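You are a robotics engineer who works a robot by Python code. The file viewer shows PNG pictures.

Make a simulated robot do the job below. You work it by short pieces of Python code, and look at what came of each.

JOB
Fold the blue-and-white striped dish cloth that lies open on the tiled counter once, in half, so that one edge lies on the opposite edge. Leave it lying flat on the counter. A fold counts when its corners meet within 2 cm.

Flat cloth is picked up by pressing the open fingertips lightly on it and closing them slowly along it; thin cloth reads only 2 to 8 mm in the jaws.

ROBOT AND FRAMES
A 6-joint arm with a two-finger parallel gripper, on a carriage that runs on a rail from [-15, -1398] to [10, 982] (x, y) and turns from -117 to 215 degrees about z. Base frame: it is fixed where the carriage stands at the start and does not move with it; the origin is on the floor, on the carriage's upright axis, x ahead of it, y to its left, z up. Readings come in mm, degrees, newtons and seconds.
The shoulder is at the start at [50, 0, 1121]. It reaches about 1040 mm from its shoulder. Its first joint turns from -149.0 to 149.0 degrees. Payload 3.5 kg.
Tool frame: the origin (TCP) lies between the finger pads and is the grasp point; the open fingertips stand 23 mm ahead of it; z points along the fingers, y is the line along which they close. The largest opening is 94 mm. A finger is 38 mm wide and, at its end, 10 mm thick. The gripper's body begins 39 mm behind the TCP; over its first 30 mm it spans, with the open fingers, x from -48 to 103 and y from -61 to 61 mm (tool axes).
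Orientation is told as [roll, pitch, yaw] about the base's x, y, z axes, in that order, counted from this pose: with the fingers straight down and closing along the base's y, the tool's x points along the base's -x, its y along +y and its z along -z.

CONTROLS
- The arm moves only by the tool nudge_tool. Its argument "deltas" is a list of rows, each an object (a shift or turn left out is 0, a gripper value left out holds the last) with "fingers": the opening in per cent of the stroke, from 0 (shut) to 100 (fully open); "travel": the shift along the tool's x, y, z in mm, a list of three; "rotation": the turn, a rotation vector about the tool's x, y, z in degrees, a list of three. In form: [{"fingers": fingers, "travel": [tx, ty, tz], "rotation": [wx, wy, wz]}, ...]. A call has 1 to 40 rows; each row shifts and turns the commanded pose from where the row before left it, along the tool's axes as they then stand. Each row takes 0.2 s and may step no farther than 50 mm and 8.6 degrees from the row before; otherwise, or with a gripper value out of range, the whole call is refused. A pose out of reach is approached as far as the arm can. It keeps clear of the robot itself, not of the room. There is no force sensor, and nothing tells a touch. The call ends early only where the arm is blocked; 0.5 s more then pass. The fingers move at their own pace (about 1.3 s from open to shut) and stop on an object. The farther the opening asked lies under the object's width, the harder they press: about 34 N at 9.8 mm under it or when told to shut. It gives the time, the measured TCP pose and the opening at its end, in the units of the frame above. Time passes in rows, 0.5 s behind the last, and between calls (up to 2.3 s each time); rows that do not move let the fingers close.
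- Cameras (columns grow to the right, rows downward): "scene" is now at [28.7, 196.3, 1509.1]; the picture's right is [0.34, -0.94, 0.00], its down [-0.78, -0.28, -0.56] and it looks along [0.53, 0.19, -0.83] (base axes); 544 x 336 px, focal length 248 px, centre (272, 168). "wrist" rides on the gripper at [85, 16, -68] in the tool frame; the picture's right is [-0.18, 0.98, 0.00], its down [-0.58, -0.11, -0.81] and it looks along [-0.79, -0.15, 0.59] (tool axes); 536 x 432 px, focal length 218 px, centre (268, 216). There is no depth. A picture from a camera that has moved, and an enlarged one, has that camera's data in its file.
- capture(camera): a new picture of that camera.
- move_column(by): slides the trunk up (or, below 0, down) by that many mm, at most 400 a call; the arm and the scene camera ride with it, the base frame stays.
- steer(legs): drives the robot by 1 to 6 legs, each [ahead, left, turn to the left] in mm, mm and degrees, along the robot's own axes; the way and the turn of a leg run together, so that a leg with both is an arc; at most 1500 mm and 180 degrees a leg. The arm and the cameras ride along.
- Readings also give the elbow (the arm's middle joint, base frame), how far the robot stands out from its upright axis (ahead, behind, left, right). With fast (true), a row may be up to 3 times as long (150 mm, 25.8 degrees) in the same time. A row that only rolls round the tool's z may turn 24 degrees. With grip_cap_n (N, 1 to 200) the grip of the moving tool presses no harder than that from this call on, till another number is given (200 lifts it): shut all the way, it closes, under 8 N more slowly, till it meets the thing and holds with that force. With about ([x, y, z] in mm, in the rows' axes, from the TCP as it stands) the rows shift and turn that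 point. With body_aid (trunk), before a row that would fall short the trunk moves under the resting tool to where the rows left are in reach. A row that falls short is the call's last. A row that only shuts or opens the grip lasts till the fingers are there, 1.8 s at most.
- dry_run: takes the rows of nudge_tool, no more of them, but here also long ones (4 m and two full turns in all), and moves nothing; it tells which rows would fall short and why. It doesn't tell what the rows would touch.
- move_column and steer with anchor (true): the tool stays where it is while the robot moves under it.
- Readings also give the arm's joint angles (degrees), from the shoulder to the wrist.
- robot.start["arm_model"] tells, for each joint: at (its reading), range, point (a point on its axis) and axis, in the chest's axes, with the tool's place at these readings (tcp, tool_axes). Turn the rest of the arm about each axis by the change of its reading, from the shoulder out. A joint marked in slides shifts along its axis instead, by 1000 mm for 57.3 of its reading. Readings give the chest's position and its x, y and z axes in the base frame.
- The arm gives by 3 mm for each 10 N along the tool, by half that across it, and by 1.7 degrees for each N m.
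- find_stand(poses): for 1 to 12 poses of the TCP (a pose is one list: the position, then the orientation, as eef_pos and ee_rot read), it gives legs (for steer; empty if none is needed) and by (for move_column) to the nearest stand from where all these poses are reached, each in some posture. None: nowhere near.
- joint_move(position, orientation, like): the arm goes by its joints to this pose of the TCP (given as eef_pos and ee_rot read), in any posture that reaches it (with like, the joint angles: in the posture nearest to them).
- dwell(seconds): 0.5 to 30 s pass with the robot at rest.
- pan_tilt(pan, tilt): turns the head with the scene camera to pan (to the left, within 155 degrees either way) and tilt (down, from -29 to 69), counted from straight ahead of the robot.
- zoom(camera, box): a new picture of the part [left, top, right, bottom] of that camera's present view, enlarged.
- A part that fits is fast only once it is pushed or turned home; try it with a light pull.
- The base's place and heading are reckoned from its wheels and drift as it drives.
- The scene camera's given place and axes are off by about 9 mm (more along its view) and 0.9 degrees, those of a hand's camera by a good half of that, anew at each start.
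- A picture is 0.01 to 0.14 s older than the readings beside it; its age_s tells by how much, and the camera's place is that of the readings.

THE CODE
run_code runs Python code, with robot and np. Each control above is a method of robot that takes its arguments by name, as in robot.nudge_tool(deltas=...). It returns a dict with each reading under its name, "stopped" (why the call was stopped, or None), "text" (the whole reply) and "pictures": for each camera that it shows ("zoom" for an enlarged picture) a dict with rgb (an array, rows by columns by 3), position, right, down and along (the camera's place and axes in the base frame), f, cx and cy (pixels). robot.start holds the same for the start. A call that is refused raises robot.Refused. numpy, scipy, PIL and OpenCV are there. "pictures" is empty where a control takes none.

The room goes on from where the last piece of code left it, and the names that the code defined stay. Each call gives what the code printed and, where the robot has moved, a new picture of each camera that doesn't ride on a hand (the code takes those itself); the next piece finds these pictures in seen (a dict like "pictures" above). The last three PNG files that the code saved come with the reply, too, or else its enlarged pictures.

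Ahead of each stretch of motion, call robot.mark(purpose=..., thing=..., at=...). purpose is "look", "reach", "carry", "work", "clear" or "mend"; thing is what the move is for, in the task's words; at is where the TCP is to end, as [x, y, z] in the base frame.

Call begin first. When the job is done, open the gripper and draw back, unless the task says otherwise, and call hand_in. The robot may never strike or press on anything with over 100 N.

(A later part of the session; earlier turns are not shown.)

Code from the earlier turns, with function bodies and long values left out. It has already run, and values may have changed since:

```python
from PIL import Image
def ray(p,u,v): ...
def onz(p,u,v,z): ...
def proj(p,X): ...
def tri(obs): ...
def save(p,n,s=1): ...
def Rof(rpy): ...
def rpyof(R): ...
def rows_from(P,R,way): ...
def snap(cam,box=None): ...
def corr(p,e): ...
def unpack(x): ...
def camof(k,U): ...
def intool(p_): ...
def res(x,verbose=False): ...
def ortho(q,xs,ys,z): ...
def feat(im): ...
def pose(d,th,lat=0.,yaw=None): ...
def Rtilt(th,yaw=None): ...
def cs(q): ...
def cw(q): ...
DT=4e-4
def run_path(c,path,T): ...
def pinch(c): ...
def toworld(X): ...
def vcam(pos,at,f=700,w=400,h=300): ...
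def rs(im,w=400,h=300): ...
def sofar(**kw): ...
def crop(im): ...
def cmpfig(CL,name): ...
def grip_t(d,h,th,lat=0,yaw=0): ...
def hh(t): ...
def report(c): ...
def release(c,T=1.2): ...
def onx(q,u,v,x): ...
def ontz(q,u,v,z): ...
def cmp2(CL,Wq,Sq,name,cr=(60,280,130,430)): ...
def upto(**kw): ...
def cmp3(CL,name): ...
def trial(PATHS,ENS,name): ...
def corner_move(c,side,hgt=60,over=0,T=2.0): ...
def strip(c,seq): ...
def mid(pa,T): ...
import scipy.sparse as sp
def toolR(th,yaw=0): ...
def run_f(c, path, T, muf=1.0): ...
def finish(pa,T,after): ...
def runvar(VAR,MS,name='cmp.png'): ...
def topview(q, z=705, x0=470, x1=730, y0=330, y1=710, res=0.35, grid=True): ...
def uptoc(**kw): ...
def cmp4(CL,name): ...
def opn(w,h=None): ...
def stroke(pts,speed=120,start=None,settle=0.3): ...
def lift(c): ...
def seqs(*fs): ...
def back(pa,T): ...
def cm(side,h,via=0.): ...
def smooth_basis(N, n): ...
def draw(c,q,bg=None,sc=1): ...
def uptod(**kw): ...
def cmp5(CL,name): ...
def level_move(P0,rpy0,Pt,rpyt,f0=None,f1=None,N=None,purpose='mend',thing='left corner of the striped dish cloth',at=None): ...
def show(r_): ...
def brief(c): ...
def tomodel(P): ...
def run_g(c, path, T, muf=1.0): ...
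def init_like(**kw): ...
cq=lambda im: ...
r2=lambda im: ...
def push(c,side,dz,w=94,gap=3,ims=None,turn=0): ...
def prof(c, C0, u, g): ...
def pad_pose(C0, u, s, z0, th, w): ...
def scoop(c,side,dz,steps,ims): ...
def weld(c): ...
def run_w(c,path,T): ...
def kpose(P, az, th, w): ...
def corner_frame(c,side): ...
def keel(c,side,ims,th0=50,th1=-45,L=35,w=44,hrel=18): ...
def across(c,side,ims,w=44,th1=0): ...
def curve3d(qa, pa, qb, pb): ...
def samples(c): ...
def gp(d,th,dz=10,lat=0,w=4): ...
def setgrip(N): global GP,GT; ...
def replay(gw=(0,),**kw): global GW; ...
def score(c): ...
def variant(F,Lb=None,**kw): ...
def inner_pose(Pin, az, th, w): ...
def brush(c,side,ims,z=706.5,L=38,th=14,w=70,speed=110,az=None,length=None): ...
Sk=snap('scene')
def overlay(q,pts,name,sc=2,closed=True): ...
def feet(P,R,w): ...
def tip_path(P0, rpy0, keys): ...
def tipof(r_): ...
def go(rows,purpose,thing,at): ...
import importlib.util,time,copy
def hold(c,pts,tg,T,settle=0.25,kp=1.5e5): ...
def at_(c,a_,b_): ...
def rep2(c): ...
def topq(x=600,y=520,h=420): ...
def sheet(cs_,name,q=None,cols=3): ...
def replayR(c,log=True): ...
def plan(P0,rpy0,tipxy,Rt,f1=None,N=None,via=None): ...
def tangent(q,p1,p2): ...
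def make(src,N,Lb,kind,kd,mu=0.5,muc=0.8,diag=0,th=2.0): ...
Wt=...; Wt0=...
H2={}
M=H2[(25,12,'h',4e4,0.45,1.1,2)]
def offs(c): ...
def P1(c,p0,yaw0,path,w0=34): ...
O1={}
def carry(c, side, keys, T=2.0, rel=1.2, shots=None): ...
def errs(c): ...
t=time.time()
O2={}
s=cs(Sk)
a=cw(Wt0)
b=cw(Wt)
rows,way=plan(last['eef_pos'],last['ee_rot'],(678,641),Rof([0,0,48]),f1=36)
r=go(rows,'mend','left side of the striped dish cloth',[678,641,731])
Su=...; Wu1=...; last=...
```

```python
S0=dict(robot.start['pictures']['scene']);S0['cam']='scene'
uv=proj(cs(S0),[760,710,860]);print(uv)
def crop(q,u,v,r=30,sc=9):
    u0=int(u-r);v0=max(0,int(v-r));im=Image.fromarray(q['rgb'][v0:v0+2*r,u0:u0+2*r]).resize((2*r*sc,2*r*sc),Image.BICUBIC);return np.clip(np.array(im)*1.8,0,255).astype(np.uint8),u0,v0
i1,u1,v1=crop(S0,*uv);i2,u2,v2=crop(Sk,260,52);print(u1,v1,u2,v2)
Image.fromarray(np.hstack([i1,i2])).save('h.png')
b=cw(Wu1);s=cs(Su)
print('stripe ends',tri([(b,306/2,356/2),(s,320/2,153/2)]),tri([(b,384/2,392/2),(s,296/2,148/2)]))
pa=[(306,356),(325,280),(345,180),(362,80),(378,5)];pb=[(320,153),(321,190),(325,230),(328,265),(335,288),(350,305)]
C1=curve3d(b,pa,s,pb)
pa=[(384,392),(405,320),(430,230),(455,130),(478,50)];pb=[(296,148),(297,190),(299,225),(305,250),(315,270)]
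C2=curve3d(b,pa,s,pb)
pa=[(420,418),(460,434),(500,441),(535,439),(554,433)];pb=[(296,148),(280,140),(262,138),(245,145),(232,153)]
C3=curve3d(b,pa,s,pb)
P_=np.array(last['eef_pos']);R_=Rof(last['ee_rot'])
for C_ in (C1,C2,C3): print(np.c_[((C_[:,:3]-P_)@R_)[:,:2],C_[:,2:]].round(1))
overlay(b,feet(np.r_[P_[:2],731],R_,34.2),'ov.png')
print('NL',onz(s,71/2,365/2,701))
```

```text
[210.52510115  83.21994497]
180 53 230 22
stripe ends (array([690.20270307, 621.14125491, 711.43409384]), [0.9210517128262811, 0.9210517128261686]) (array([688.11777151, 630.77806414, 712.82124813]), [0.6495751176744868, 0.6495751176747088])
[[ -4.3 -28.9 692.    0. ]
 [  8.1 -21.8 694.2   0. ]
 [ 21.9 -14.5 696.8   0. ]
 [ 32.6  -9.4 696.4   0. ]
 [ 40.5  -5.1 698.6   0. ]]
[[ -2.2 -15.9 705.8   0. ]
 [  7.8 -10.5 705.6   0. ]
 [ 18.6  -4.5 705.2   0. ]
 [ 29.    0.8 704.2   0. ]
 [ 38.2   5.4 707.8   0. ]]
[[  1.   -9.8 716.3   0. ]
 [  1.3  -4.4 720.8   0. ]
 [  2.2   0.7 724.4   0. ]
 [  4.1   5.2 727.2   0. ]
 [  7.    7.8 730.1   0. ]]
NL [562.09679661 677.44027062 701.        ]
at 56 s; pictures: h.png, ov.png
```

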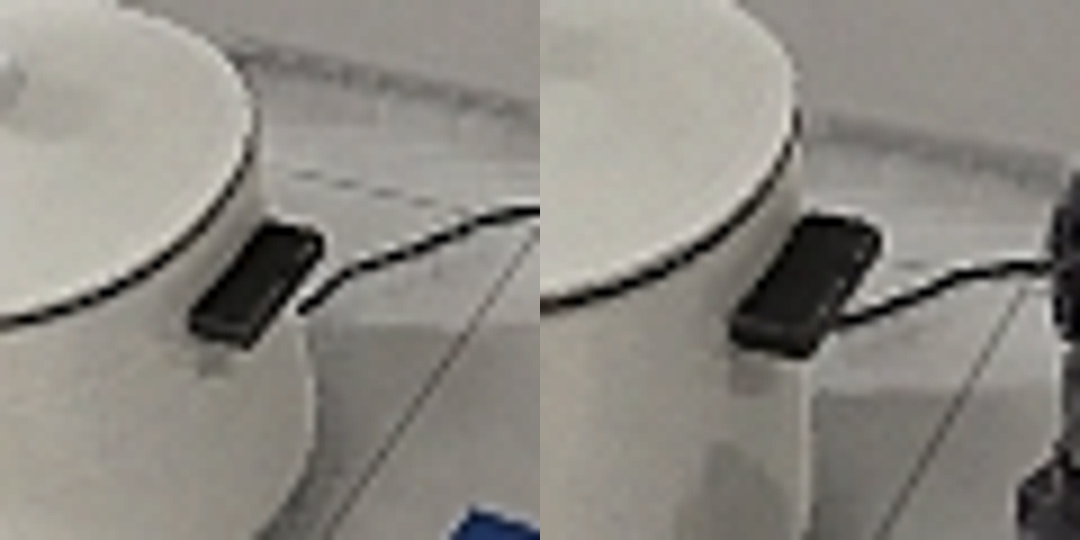

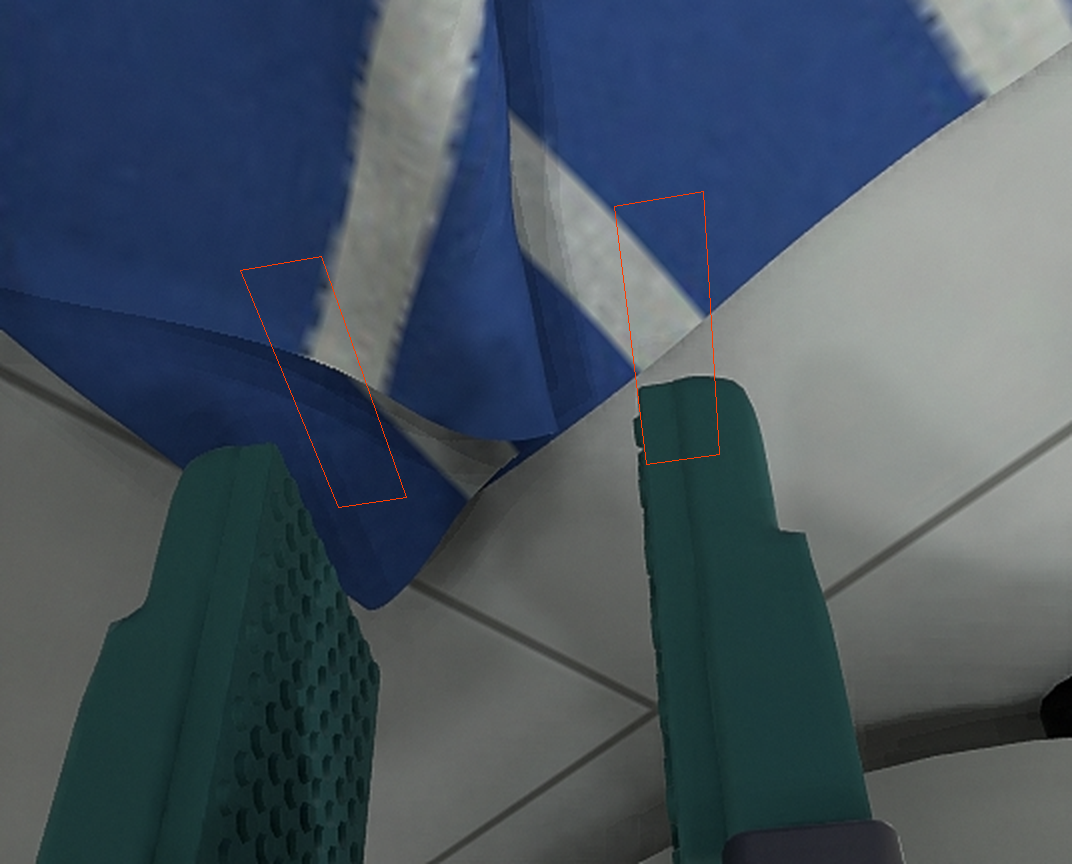

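```python
h1=tri([(cs(S0),207.8,91.0),(cs(Sk),259.8,61.2)]);h2=tri([(cs(S0),216,79.5),(cs(Sk),267.8,48)]);print(h1,h2)
dist=np.linalg.norm(h1[0][:2]-np.array(last['eef_pos'][:2]));print(dist)
if dist>68:
    robot.mark(purpose='mend',thing='left side of the striped dish cloth',at=[679,641,731])
    r=robot.move_column(by=float(732.3-last['eef_pos'][2]));show(r);last=r
    Wv0=snap('wrist',[170,80,370,241]);save(Wv0,'Wv0.png',2)
    if 729.5<r['eef_pos'][2]<733:
        rows=[{'fingers':f} for f in (27,18,9,0)]
        last=robot.nudge_tool(deltas=rows);show(last)
        Wv=snap('wrist');save(Wv,'Wv.png',2)
        Wv1=snap('wrist',[170,80,370,241]);save(Wv1,'Wv1.png',2)
```

```text
(array([728.30924833, 709.20268299, 845.18682237]), [0.17255372708145908, 0.17255372708121108]) (array([799.34804845, 706.58240541, 851.58620525]), [0.03856849191518511, 0.03856849191554646])
83.68326552963717
{'t': 56.7, 'eef_pos': [677.6, 640.5, 731.1], 'ee_rot': [0.1, -0.3, 48.4], 'grip_width': 34.2, 'trunk travel left (down, up)': [-430.0, 540.0], 'stopped': None} [1.0, -0.004, -0.0001] []
{'t': 63.7, 'eef_pos': [678.7, 640.3, 733.0], 'ee_rot': [0.2, -0.3, 48.4], 'grip_width': 2.3, 'trunk travel left (down, up)': [-430.0, 540.0], 'stopped': None} [1.0, -0.004, 0.0] []
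at 64 s; pictures: scene, Wv0.png, Wv.png, Wv1.png
```

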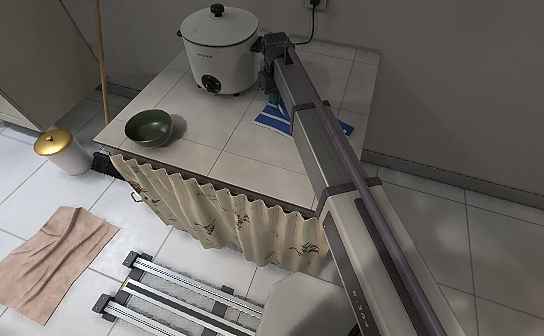

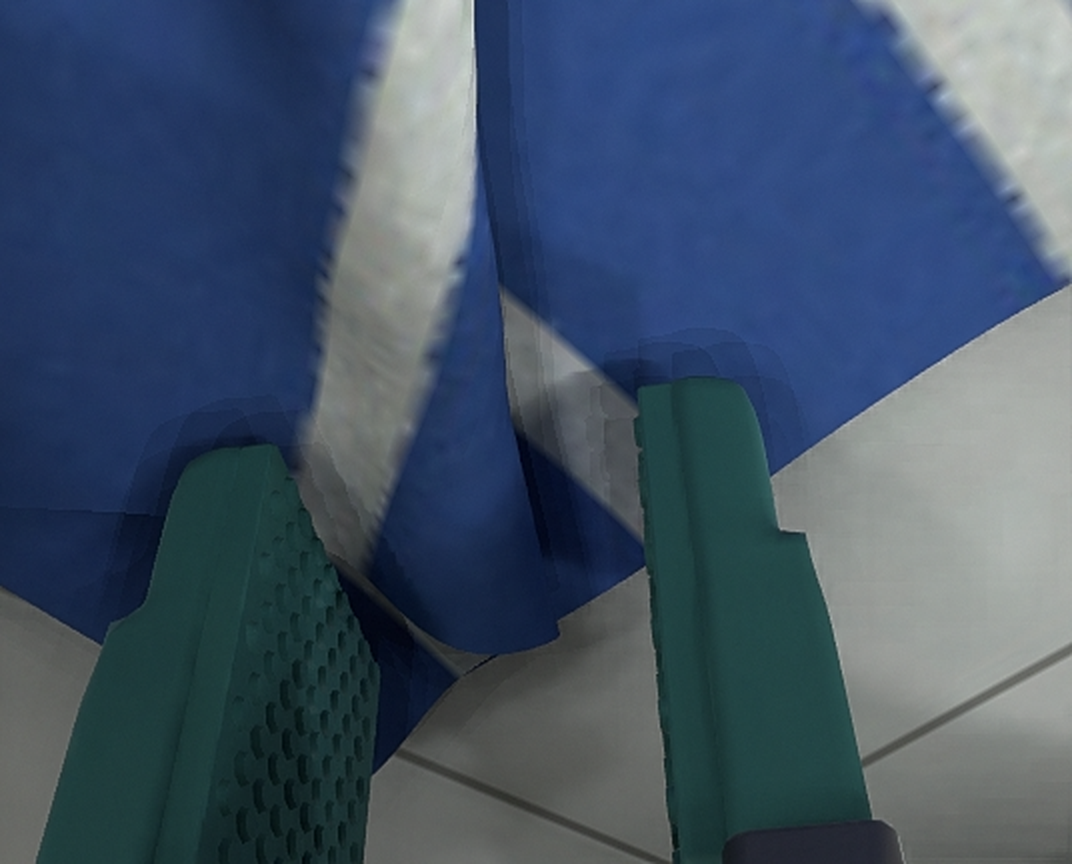

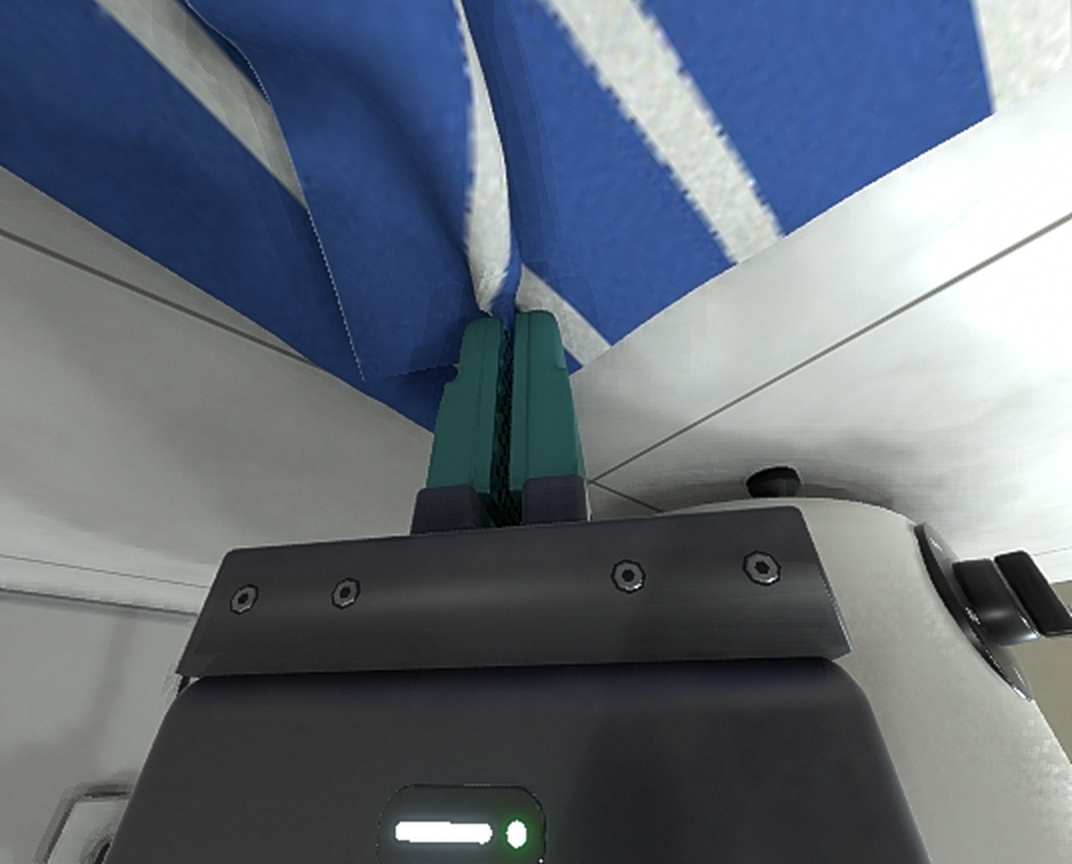

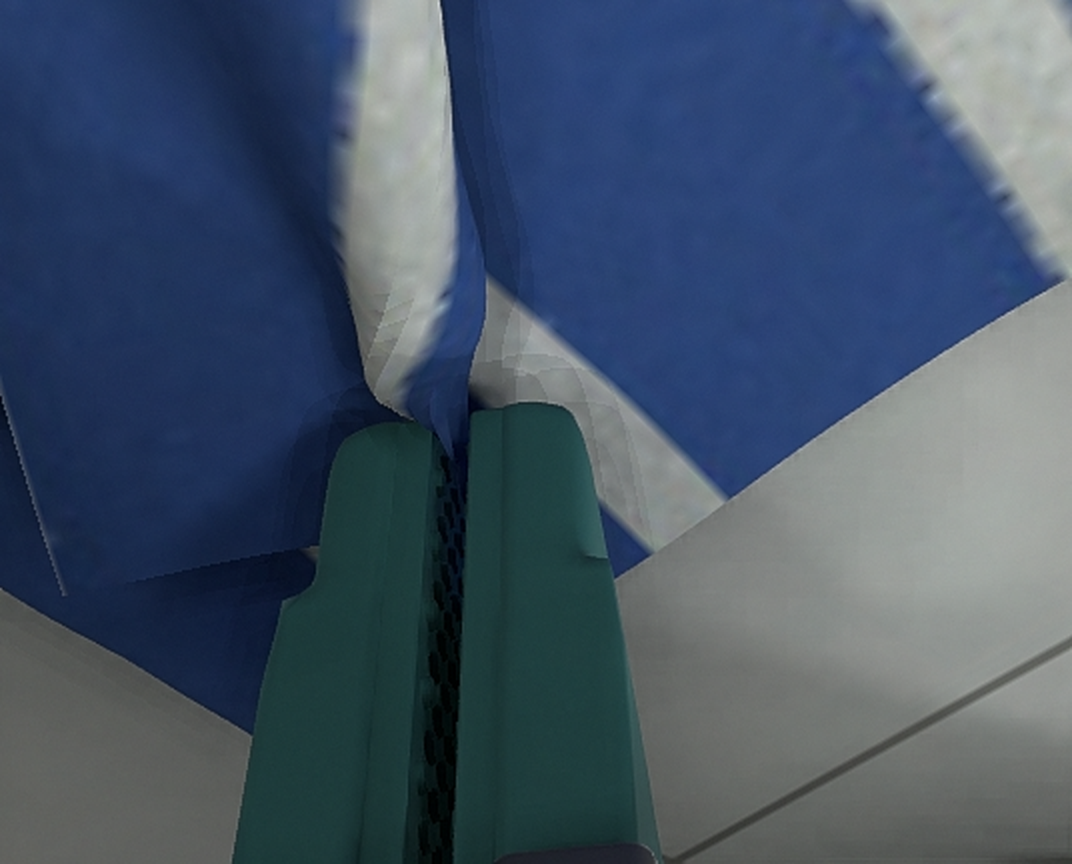

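```python
T0=tipof(last)
keys=[(T0[0]-56*s,T0[1]+16*s,Rof([-t,0,48.4+10.6*s]),0) for s,t in [(0.06,6.5),(0.18,13),(0.35,18),(0.55,20.5),(0.74,21),(0.9,21),(1,21)]]
rows,way=tip_path(np.array(last['eef_pos']),last['ee_rot'],keys)
r=go(rows,'mend','left side of the striped dish cloth',way[-1][0])
if r:
    last=r
    Ww=snap('wrist');save(Ww,'Ww.png',2)
    Sw=snap('scene',[245,80,365,154]); save(Sw,'Sw.png',2)
    Image.fromarray(topview(cw(Ww),z=703,x0=520,x1=760,y0=460,y1=720,res=0.28)).save('tv.png')
```

```text
{'t': 65.5, 'eef_pos': [615.4, 661.7, 743.0], 'ee_rot': [-21.2, 0.0, 58.6], 'grip_width': 2.1, 'trunk travel left (down, up)': [-430.0, 540.0], 'stopped': None} [1.0, -0.004, 0.0] []
tips [622.5 657.4 721.6]
at 66 s; pictures: scene, Ww.png, Sw.png, tv.png
```

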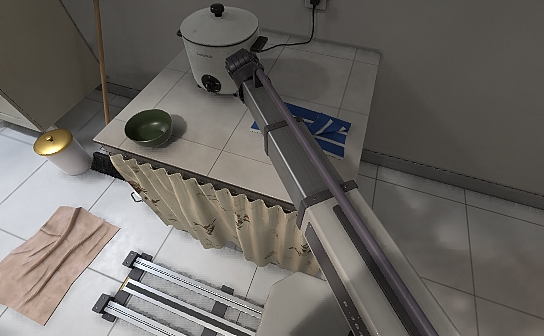

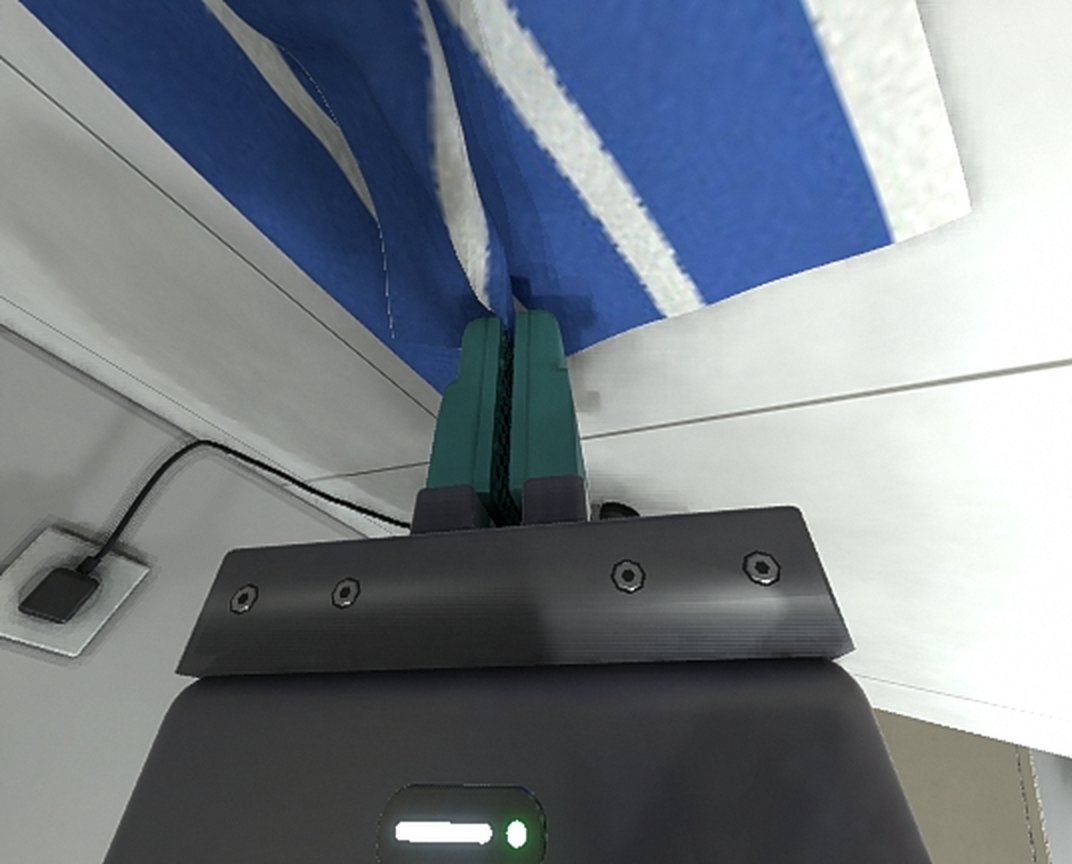

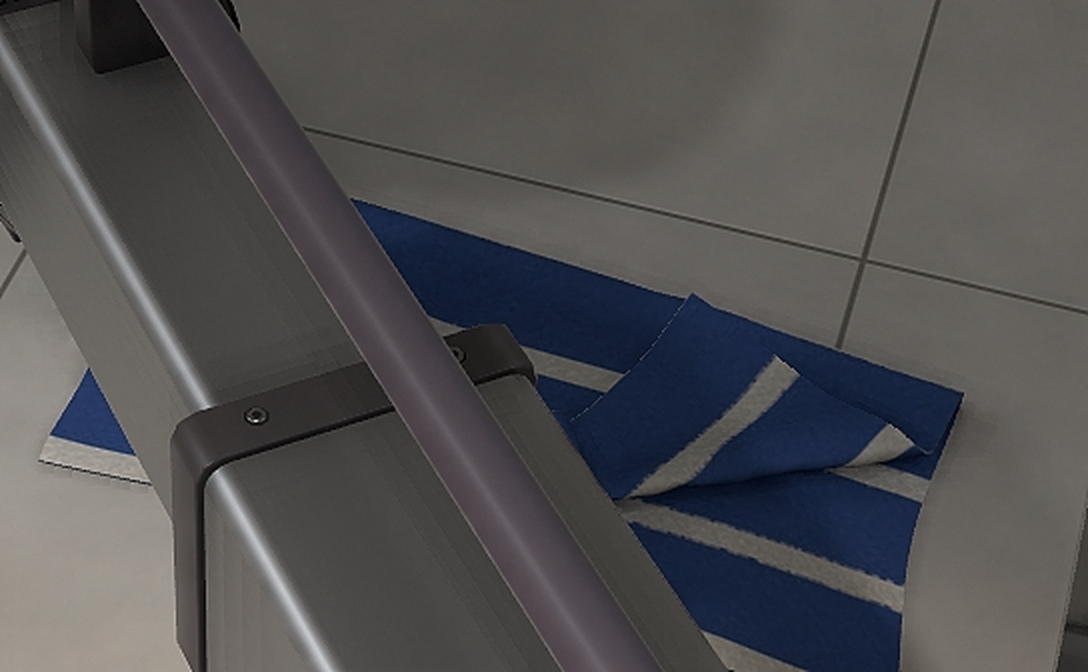

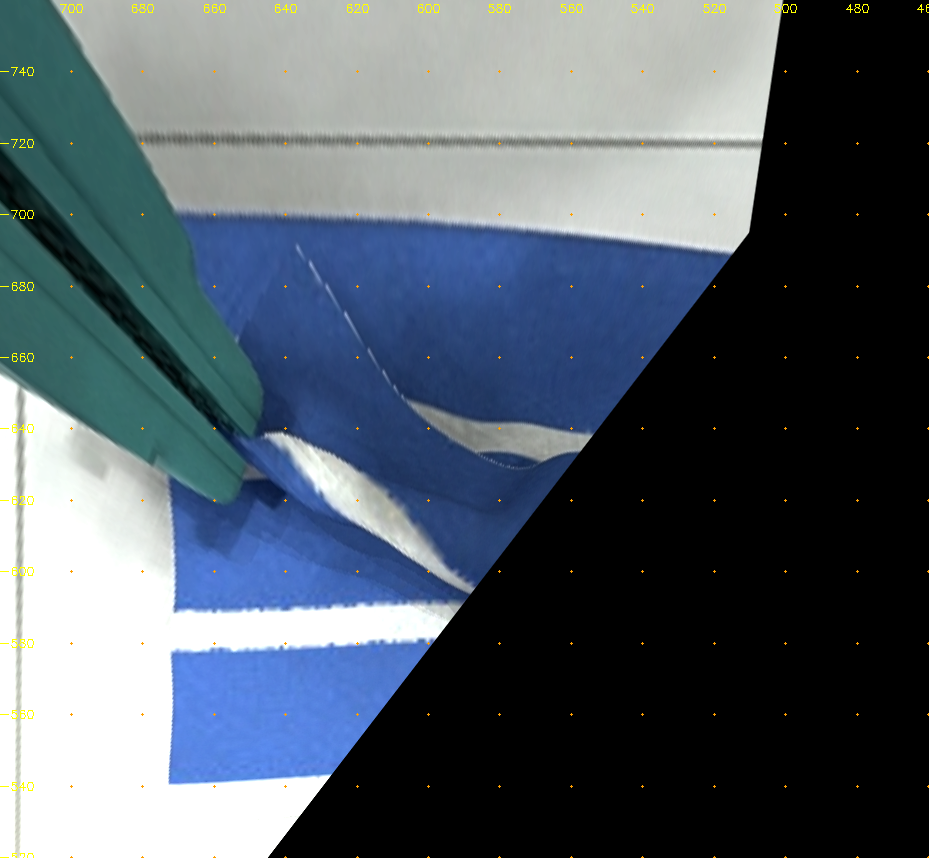

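```python
print('NL',onz(cs(Sw),39/2,460/2,701),onz(cw(Ww),972/2,211/2,701),'tipR',onz(cs(Sw),693/2,294/2,714),'FR',onz(cs(Sw),964/2,393/2,711))
t=time.time()
c=copy.deepcopy(M);c.mu=0.3;c.muc=1.2;c.anc=np.zeros((samples(c).shape[0],3))
p0=(678.5,643.5)
run_g(c,[[*p0,735,0,0,48,34],[*p0,708.5,0,0,48,34]],0.2);run_g(c,[[*p0,708.5,0,0,48,34],[*p0,709.5,0,0,48,6]],0.5);print(weld(c))
run_w(c,[[p0[0]-56*s,p0[1]+16*s,710+195*(1-np.cos(np.radians(t_))),-t_,0,48.4+10.6*s,6] for s,t_ in [(0,0),(0.06,6.5),(0.18,13),(0.35,18),(0.55,20.5),(0.74,21),(0.9,21),(1,21),(1,21)]],1.5)
MH=c;print(offs(c),rep2(c),c.g)
def cont(c0,path,T=1.6,rel=1.5):
    c=copy.deepcopy(c0);run_w(c,[c.g]+[list(p_)+[6] for p_ in path],T);c1=copy.deepcopy(c);print('  held',offs(c),rep2(c))
    c.anc[:]=0;e=list(path[-1]);run_g(c,[e+[6],e+[26]],0.25);e2=list(e);e2[2]+=40;run_g(c,[e+[26],e2+[26]],0.3);release(c,rel)
    print('  free',offs(c),errs(c),'tipR',at_(c,0,-151));return c1,c
O3={}
O3['turn']=cont(MH,[(615,660,750,-21,0,40),(600,662,750,-21,0,5),(590,664,735,-21,0,-10),(586,665,720,-18,0,-10)]);print(round(time.time()-t))
sheet([MH]+list(O3['turn']),'mod.png',q=topq(600,520,420),cols=3)
```

```text
NL [527.62431504 673.68103468 701.        ] [529.3423434  673.08118524 701.        ] tipR [670.3933801  474.47884126 714.        ] FR [656.25675713 373.35018062 711.        ]
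16
[[0.0, 3.0], [10.0, 3.0], [2.0, 4.0]] tipL [670. 643. 708.] tipR [664. 430. 713.] NL [549. 678. 700.] NR [499. 381. 700.] mid [610. 516. 704.] up94 [635. 547. 702.] xmax 693 top 735 [622.5        659.5        722.95181683 -21.           0.
  59.           6.        ]
  held [[-25.0, 7.0], [-1.0, 8.0], [1.0, 8.0]] tipL [628. 663. 704.] tipR [658. 440. 707.] NL [531. 679. 700.] NR [504. 378. 700.] mid [591. 530. 704.] up94 [608. 560. 702.] xmax 668 top 732
  free [[-16.0, 3.0], [-4.0, 3.0], [1.0, 3.0]] L [102. -20.   4.] R [148.  53.   6.] mid [ 71. -11.   4.] tipR [652. 431. 706.]
37
at 66 s; pictures: mod.png
```

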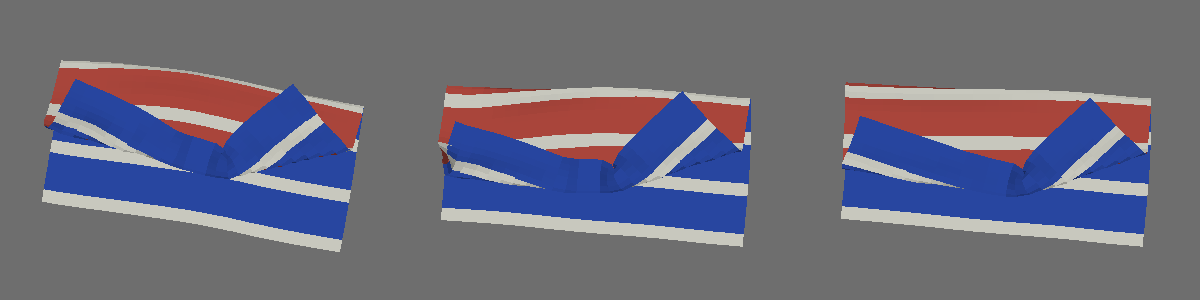

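```python
print('NR',onz(cs(snap('scene')),343,158.5,701))
def kink_of(c):
    X=toworld(c.x).reshape(c.N,c.N,3);j=int(np.argmax(X[0,:,2]*(abs(c.uv[:c.N,1])<90)));d=X[0,j]-X[2,j];return X[0,j],np.degrees(np.arctan2(d[1],d[0])),c.uv[j,1],d
def K(c0,lean0=0,lean1=45,zmid=745,over=0,rel=2.0,depth=12):
    c=copy.deepcopy(c0);c.anc=np.zeros((samples(c).shape[0],3));E,az,v,d=kink_of(c);print('  kink',E.round(0),round(az),round(v),d.round(0))
    az=float(np.clip(az,-25,25));h=np.array([np.cos(np.radians(az)),np.sin(np.radians(az))]);p=E[:2]+h*(19-depth);z=E[2]-11
    run_g(c,[[*p,740,0,lean0,az,34],[*p,z,0,lean0,az,34]],0.2);run_g(c,[[*p,z,0,lean0,az,34],[*p,z,0,lean0,az,6]],0.4);n=weld(c)
    Nn=at_(c,302,v);e=Nn[:2]+[2-over,0]
    path=[[*p,z,0,lean0,az,6]]+[[*(p+(e-p)*s),zz,0,lean0+(lean1-lean0)*q,az+(-5-az)*s,6] for s,zz,q in [(0.15,zmid-10,0.1),(0.5,zmid,0.5),(0.85,zmid-10,0.9),(1,718,1),(1,718,1)]]
    run_w(c,path,1.4);c1=copy.deepcopy(c);print('  held',n,offs(c),errs(c));c.anc[:]=0;e=path[-1][:6]
    run_g(c,[e+[6],e+[40]],0.25);e2=list(e);e2[2]+=40;run_g(c,[e+[40],e2+[40]],0.3);release(c,rel);print('  free',offs(c),errs(c));return c1,c
print(Rof([0,45,0])[:,2],Rof([0,-45,0])[:,2])
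t=time.time();B0=O1['band'][1];O4={}
O4['a']=K(B0,0,-45);print(round(time.time()-t))
c=copy.deepcopy(B0);c.kb=c.kb*(10/12)**3;release(c,0.4);B1=c
O4['b']=K(B1,0,-45);print(round(time.time()-t))
sheet([B0,*O4['a'],B1,*O4['b']],'mod.png',q=topq(600,520,420),cols=3)
```

```text
NR [515.86955294 373.37994747 701.        ]
[-0.70710678  0.         -0.70710678] [ 0.70710678  0.         -0.70710678]
  kink [579. 487. 713.] 6 -38 [ 9.  1. -5.]
  held 62 [[-14.0, -7.0], [-40.0, 11.0], [-35.0, 14.0]] L [ 93. -76.   4.] R [103.  70.  10.] mid [ 22. -31.  30.]
  free [[-13.0, 3.0], [-24.0, 6.0], [-42.0, 10.0]] L [ 95. -57.   4.] R [99. 47.  4.] mid [ 23. -16.  11.]
28
  kink [581. 485. 711.] -17 -38 [ 9. -3. -6.]
  held 71 [[-12.0, -8.0], [-36.0, 10.0], [-27.0, 12.0]] L [ 89. -75.   5.] R [100.  74.  23.] mid [ 30. -30.  18.]
  free [[-10.0, 1.0], [-23.0, 9.0], [-25.0, 1.0]] L [ 88. -61.   6.] R [90. 54.  4.] mid [ 25. -18.   4.]
63
at 66 s; pictures: mod.png
```

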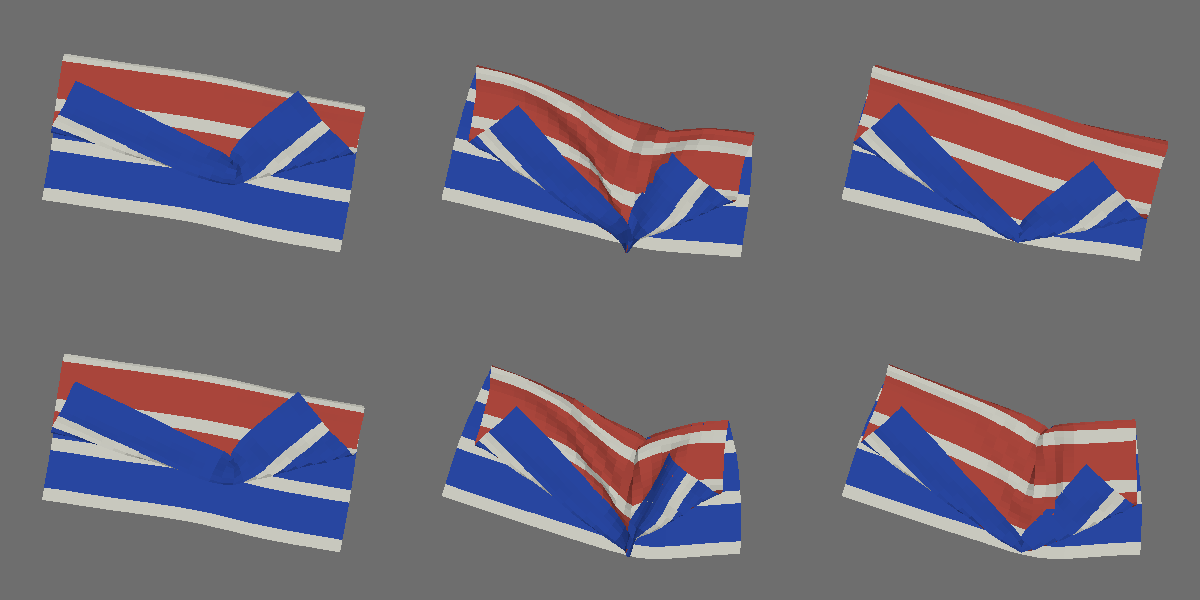

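```python
def Kedge(c0,v,rot=100,over=0,zmid=745,rel=2.0):
    c=copy.deepcopy(c0);W=sp.csr_matrix(c.bary([(0.001,v),(10,v)]));WT=W.T.tocsr();X0=toworld(W@c.x);Nn=at_(c,302,v);e=np.array([Nn[0]+3-over,Nn[1],716]);n=int(1.4/DT)
    for k in range(n+int(.2/DT)):
        if k%5==0:
            s=min(1,(k+1)/n);p=X0[0]+(e-X0[0])*s;p[2]+=(zmid-712)*np.sin(np.pi*s)**0.7 if s<1 else 0;a=np.radians(10+rot*s)
            t_=tomodel(np.array([p,p-10*np.array([np.cos(a),0,np.sin(a)])]))
        c.step(DT,ext=lambda z: WT@(1e5*(t_-W@z.x)))
    c1=copy.deepcopy(c);print('  held',offs(c),errs(c));release(c,rel);print('  free',offs(c),errs(c));return c1,c
t=time.time();O5={}
O5['a']=Kedge(B0,0,100);O5['b']=Kedge(B1,0,100);O5['c']=Kedge(B0,0,50);print(round(time.time()-t))
sheet([x for v in O5.values() for x in v],'mod.png',q=topq(600,520,420),cols=2)
```

```text
held [[1.0, 0.0], [0.0, 0.0], [3.0, 0.0]] L [ 96. -58.   4.] R [145.  53.   6.] mid [ 4.  0. 15.]
  free [[1.0, 0.0], [0.0, 0.0], [3.0, 0.0]] L [2. 0. 2.] R [134.  60.   4.] mid [2. 0. 7.]
  held [[0.0, 0.0], [0.0, 1.0], [1.0, 0.0]] L [100. -59.   4.] R [148.  53.   5.] mid [ 4.  0. 16.]
  free [[0.0, 0.0], [1.0, 0.0], [1.0, 0.0]] L [ 86. -65.   4.] R [141.  59.   5.] mid [ 3.  1. 11.]
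  held [[1.0, 0.0], [-1.0, 1.0], [3.0, 0.0]] L [ 93. -60.   4.] R [144.  54.   6.] mid [ 3.  0. 16.]
  free [[1.0, 0.0], [1.0, 0.0], [2.0, 0.0]] L [1. 0. 2.] R [132.  61.   4.] mid [1. 0. 6.]
68
at 66 s; pictures: mod.png
```

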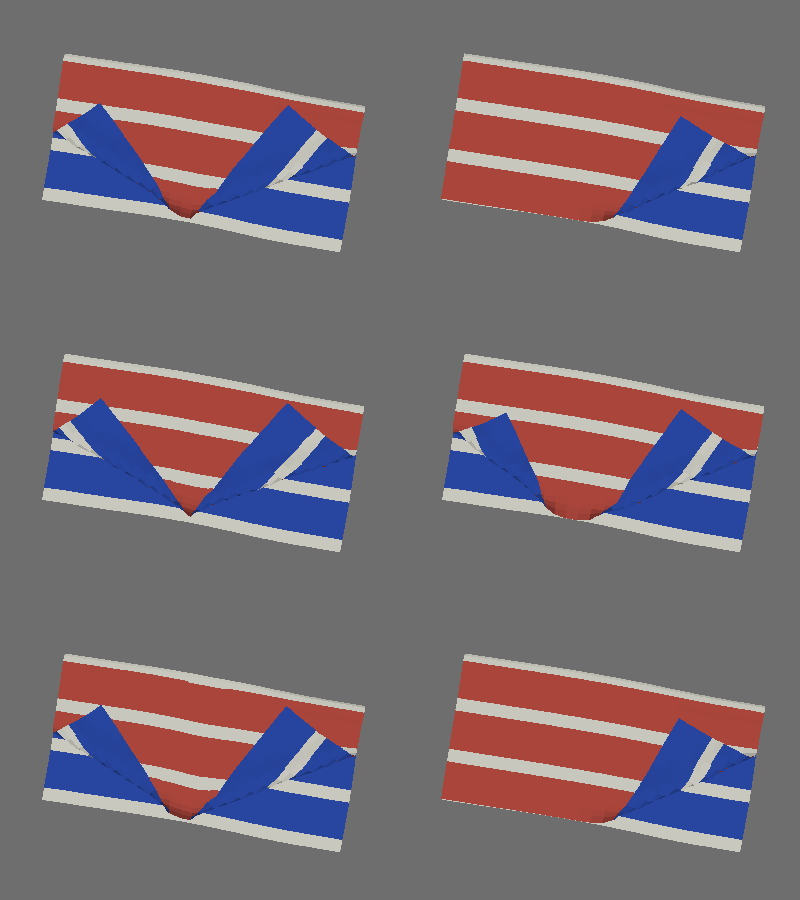

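```python
T0=tipof(last)
keys=[(T0[0]+dx,T0[1]+dy,Rof([-t,0,58.6]),0) for dx,dy,t in [(0,-1,27),(0,-2,33),(-2,-3,38),(-5,-3,40),(-11,-2,38),(-17,0,33),(-21,1,27),(-23,2,22)]]
rows,way=tip_path(np.array(last['eef_pos']),last['ee_rot'],keys);print([round((p_[0]+23*p_[1][:,2])[2]) for p_ in way])
r=go(rows,'mend','left side of the striped dish cloth',way[-1][0])
if r:
    last=r
    Wx=snap('wrist');save(Wx,'Wx.png',2)
    Sx=snap('scene',[240,85,370,165]); save(Sx,'Sx.png',2)
    Image.fromarray(topview(cw(Wx),z=703,x0=490,x1=730,y0=460,y1=720,res=0.28)).save('tv.png');print(cw(Wx)['position'])
```

```text
[730, 740, 750, 754, 750, 740, 730, 723]
{'t': 67.8, 'eef_pos': [592.5, 664.9, 745.7], 'ee_rot': [-21.9, 0.1, 58.6], 'grip_width': 2.0, 'trunk travel left (down, up)': [-430.0, 540.0], 'stopped': None} [1.0, -0.004, 0.0] []
tips [599.8 660.4 724.4]
[508.45904312 610.08795205 799.83507818]
at 68 s; pictures: scene, Wx.png, Sx.png, tv.png
```

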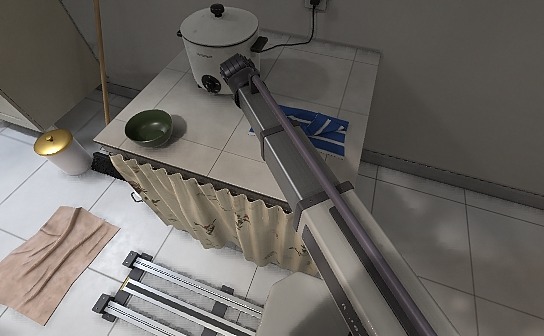

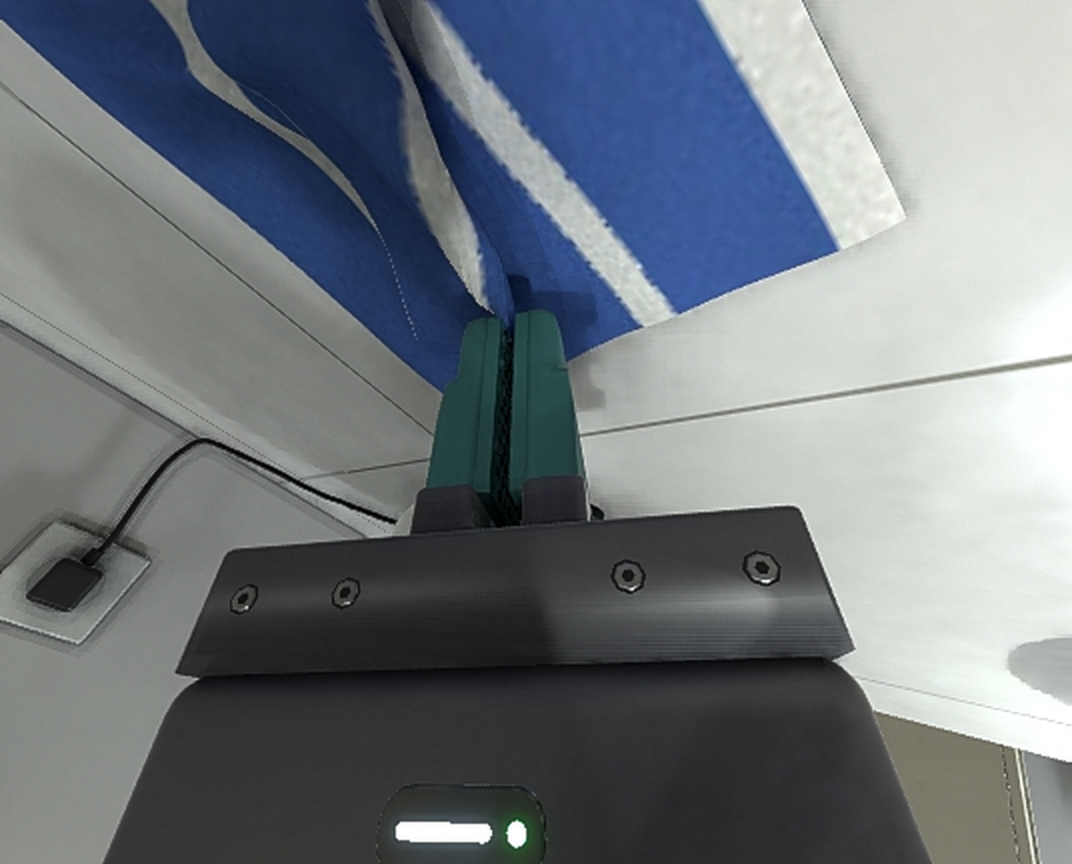

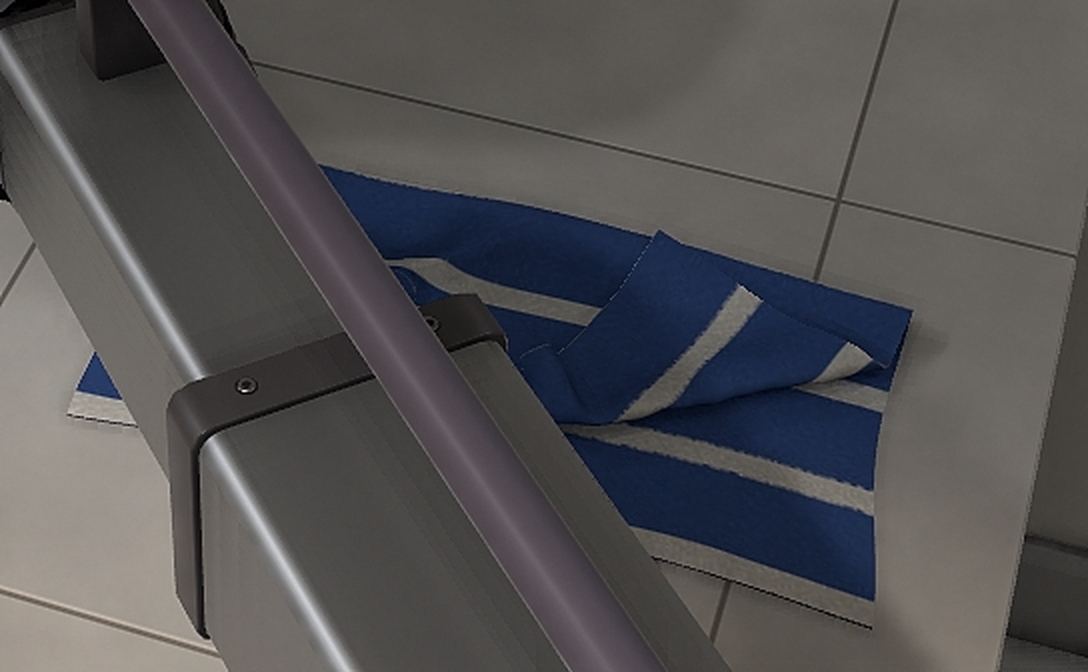

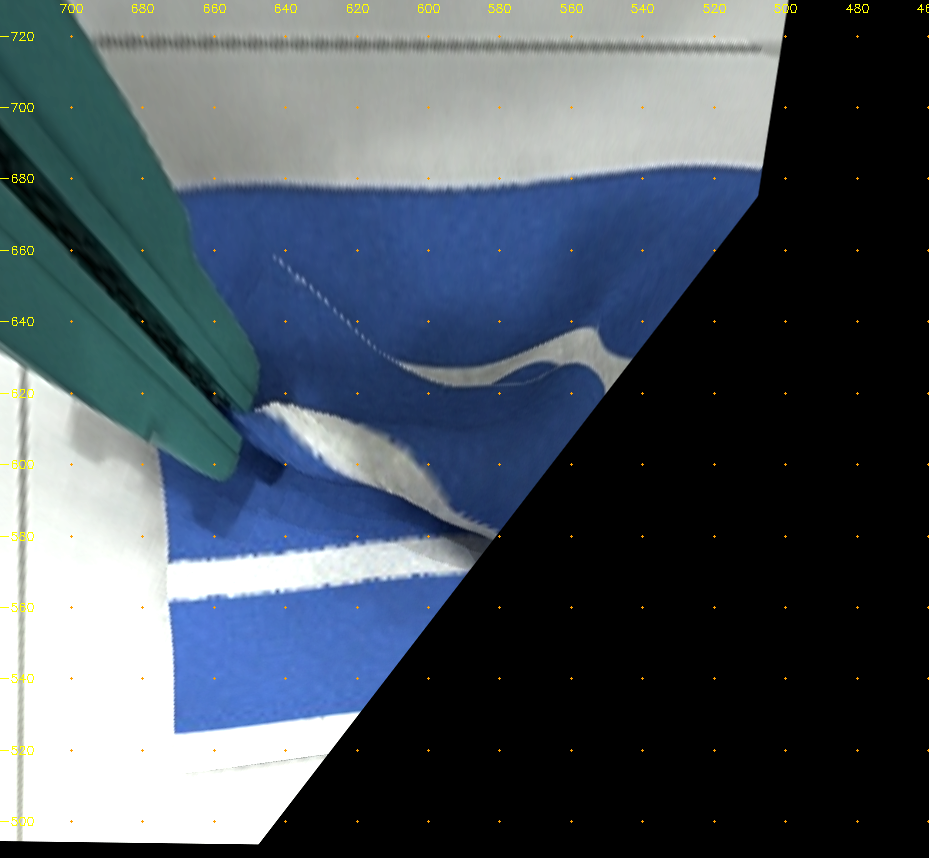

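```python
Wx1=snap('wrist',[130,110,240,199]);save(Wx1,'Wx1.png',2)
Sx1=snap('scene',[312,106,354,134]);save(Sx1,'Sx1.png',2)
Image.fromarray(topview(cs(Sx),z=703,x0=490,x1=730,y0=350,y1=700,res=0.33)).save('tv.png')
```

```text
at 68 s; pictures: Wx1.png, Sx1.png, tv.png
```

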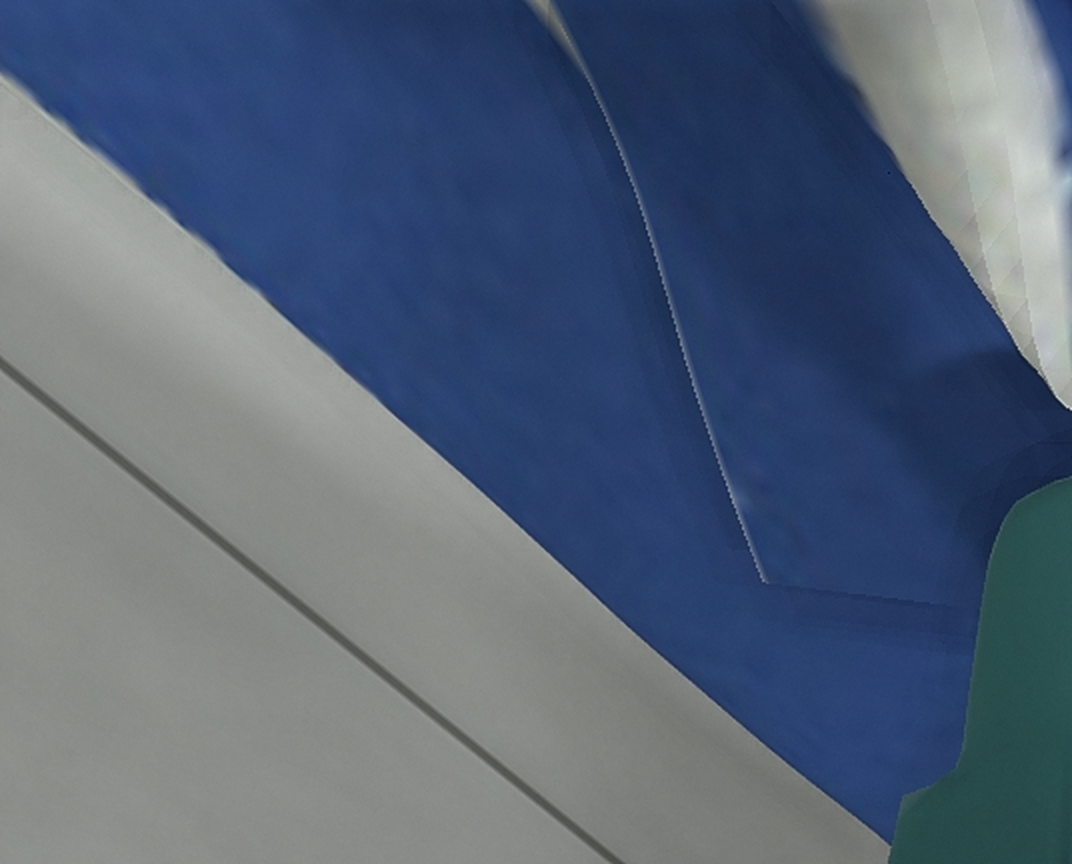

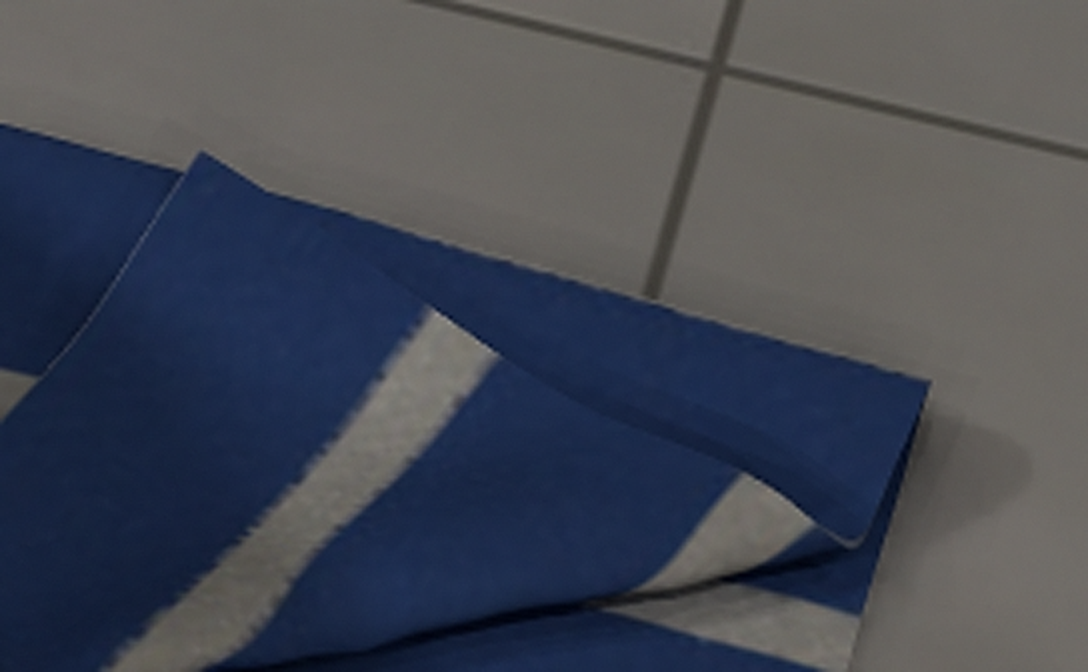

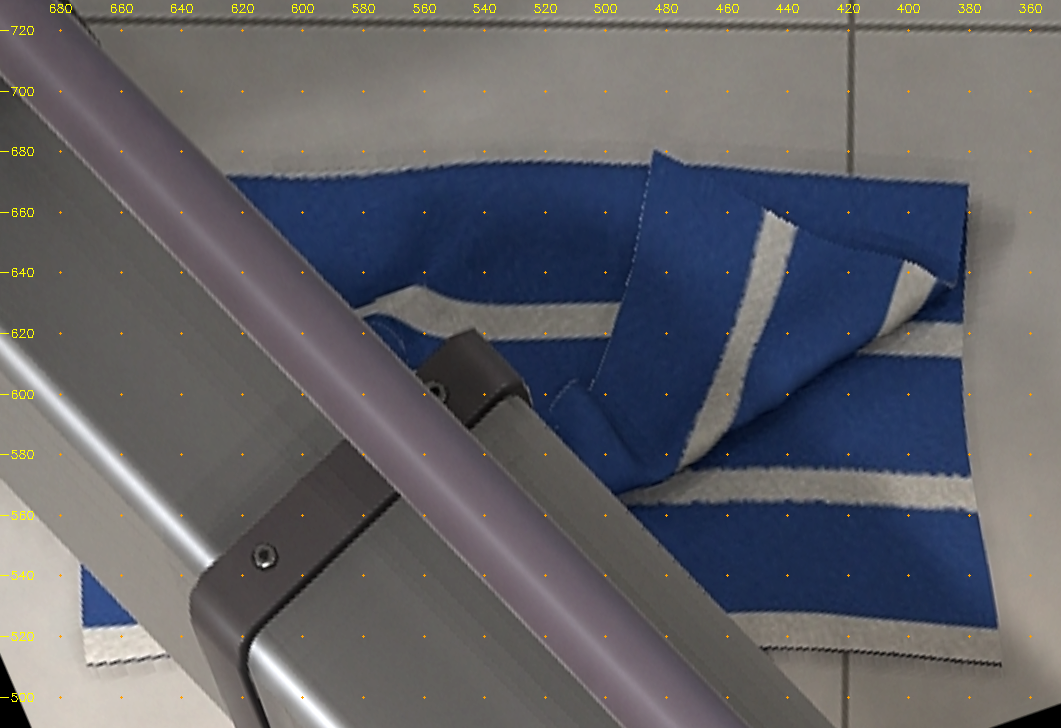

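```python
T0=tipof(last)
keys=[(T0[0]+dx,T0[1]+dy,Rof([-t,0,59.5]),0) for dx,dy,t in [(1,-1,28),(1,-2,34),(0,-3,39),(-4,-3,42),(-11,-2,40),(-18,0,34),(-23,2,27),(-25,4,20)]]
rows,way=tip_path(np.array(last['eef_pos']),last['ee_rot'],keys);print([round((p_[0]+23*p_[1][:,2])[2]) for p_ in way])
r=go(rows,'mend','left side of the striped dish cloth',way[-1][0])
if r:
    last=r
    Wy=snap('wrist');save(Wy,'Wy.png',2)
    Wy1=snap('wrist',[130,110,240,199]);save(Wy1,'Wy1.png',2)
    Sy=snap('scene',[240,85,370,165])
    Image.fromarray(np.hstack([topview(cw(Wy),z=703,x0=470,x1=710,y0=540,y1=700,res=0.35),topview(cs(Sy),z=703,x0=470,x1=710,y0=350,y1=690,res=0.35)])).save('tv.png');print(cw(Wy)['position'])
```

```text
[733, 744, 754, 760, 756, 744, 732, 722]
{'t': 69.8, 'eef_pos': [567.5, 667.5, 744.3], 'ee_rot': [-20.0, 0.0, 59.8], 'grip_width': 2.0, 'trunk travel left (down, up)': [-430.0, 540.0], 'stopped': None} [1.0, -0.004, 0.0] []
tips [574.3 663.5 722.7]
[487.10233649 610.96540952 800.22430897]
at 70 s; pictures: scene, Wy.png, Wy1.png, tv.png
```

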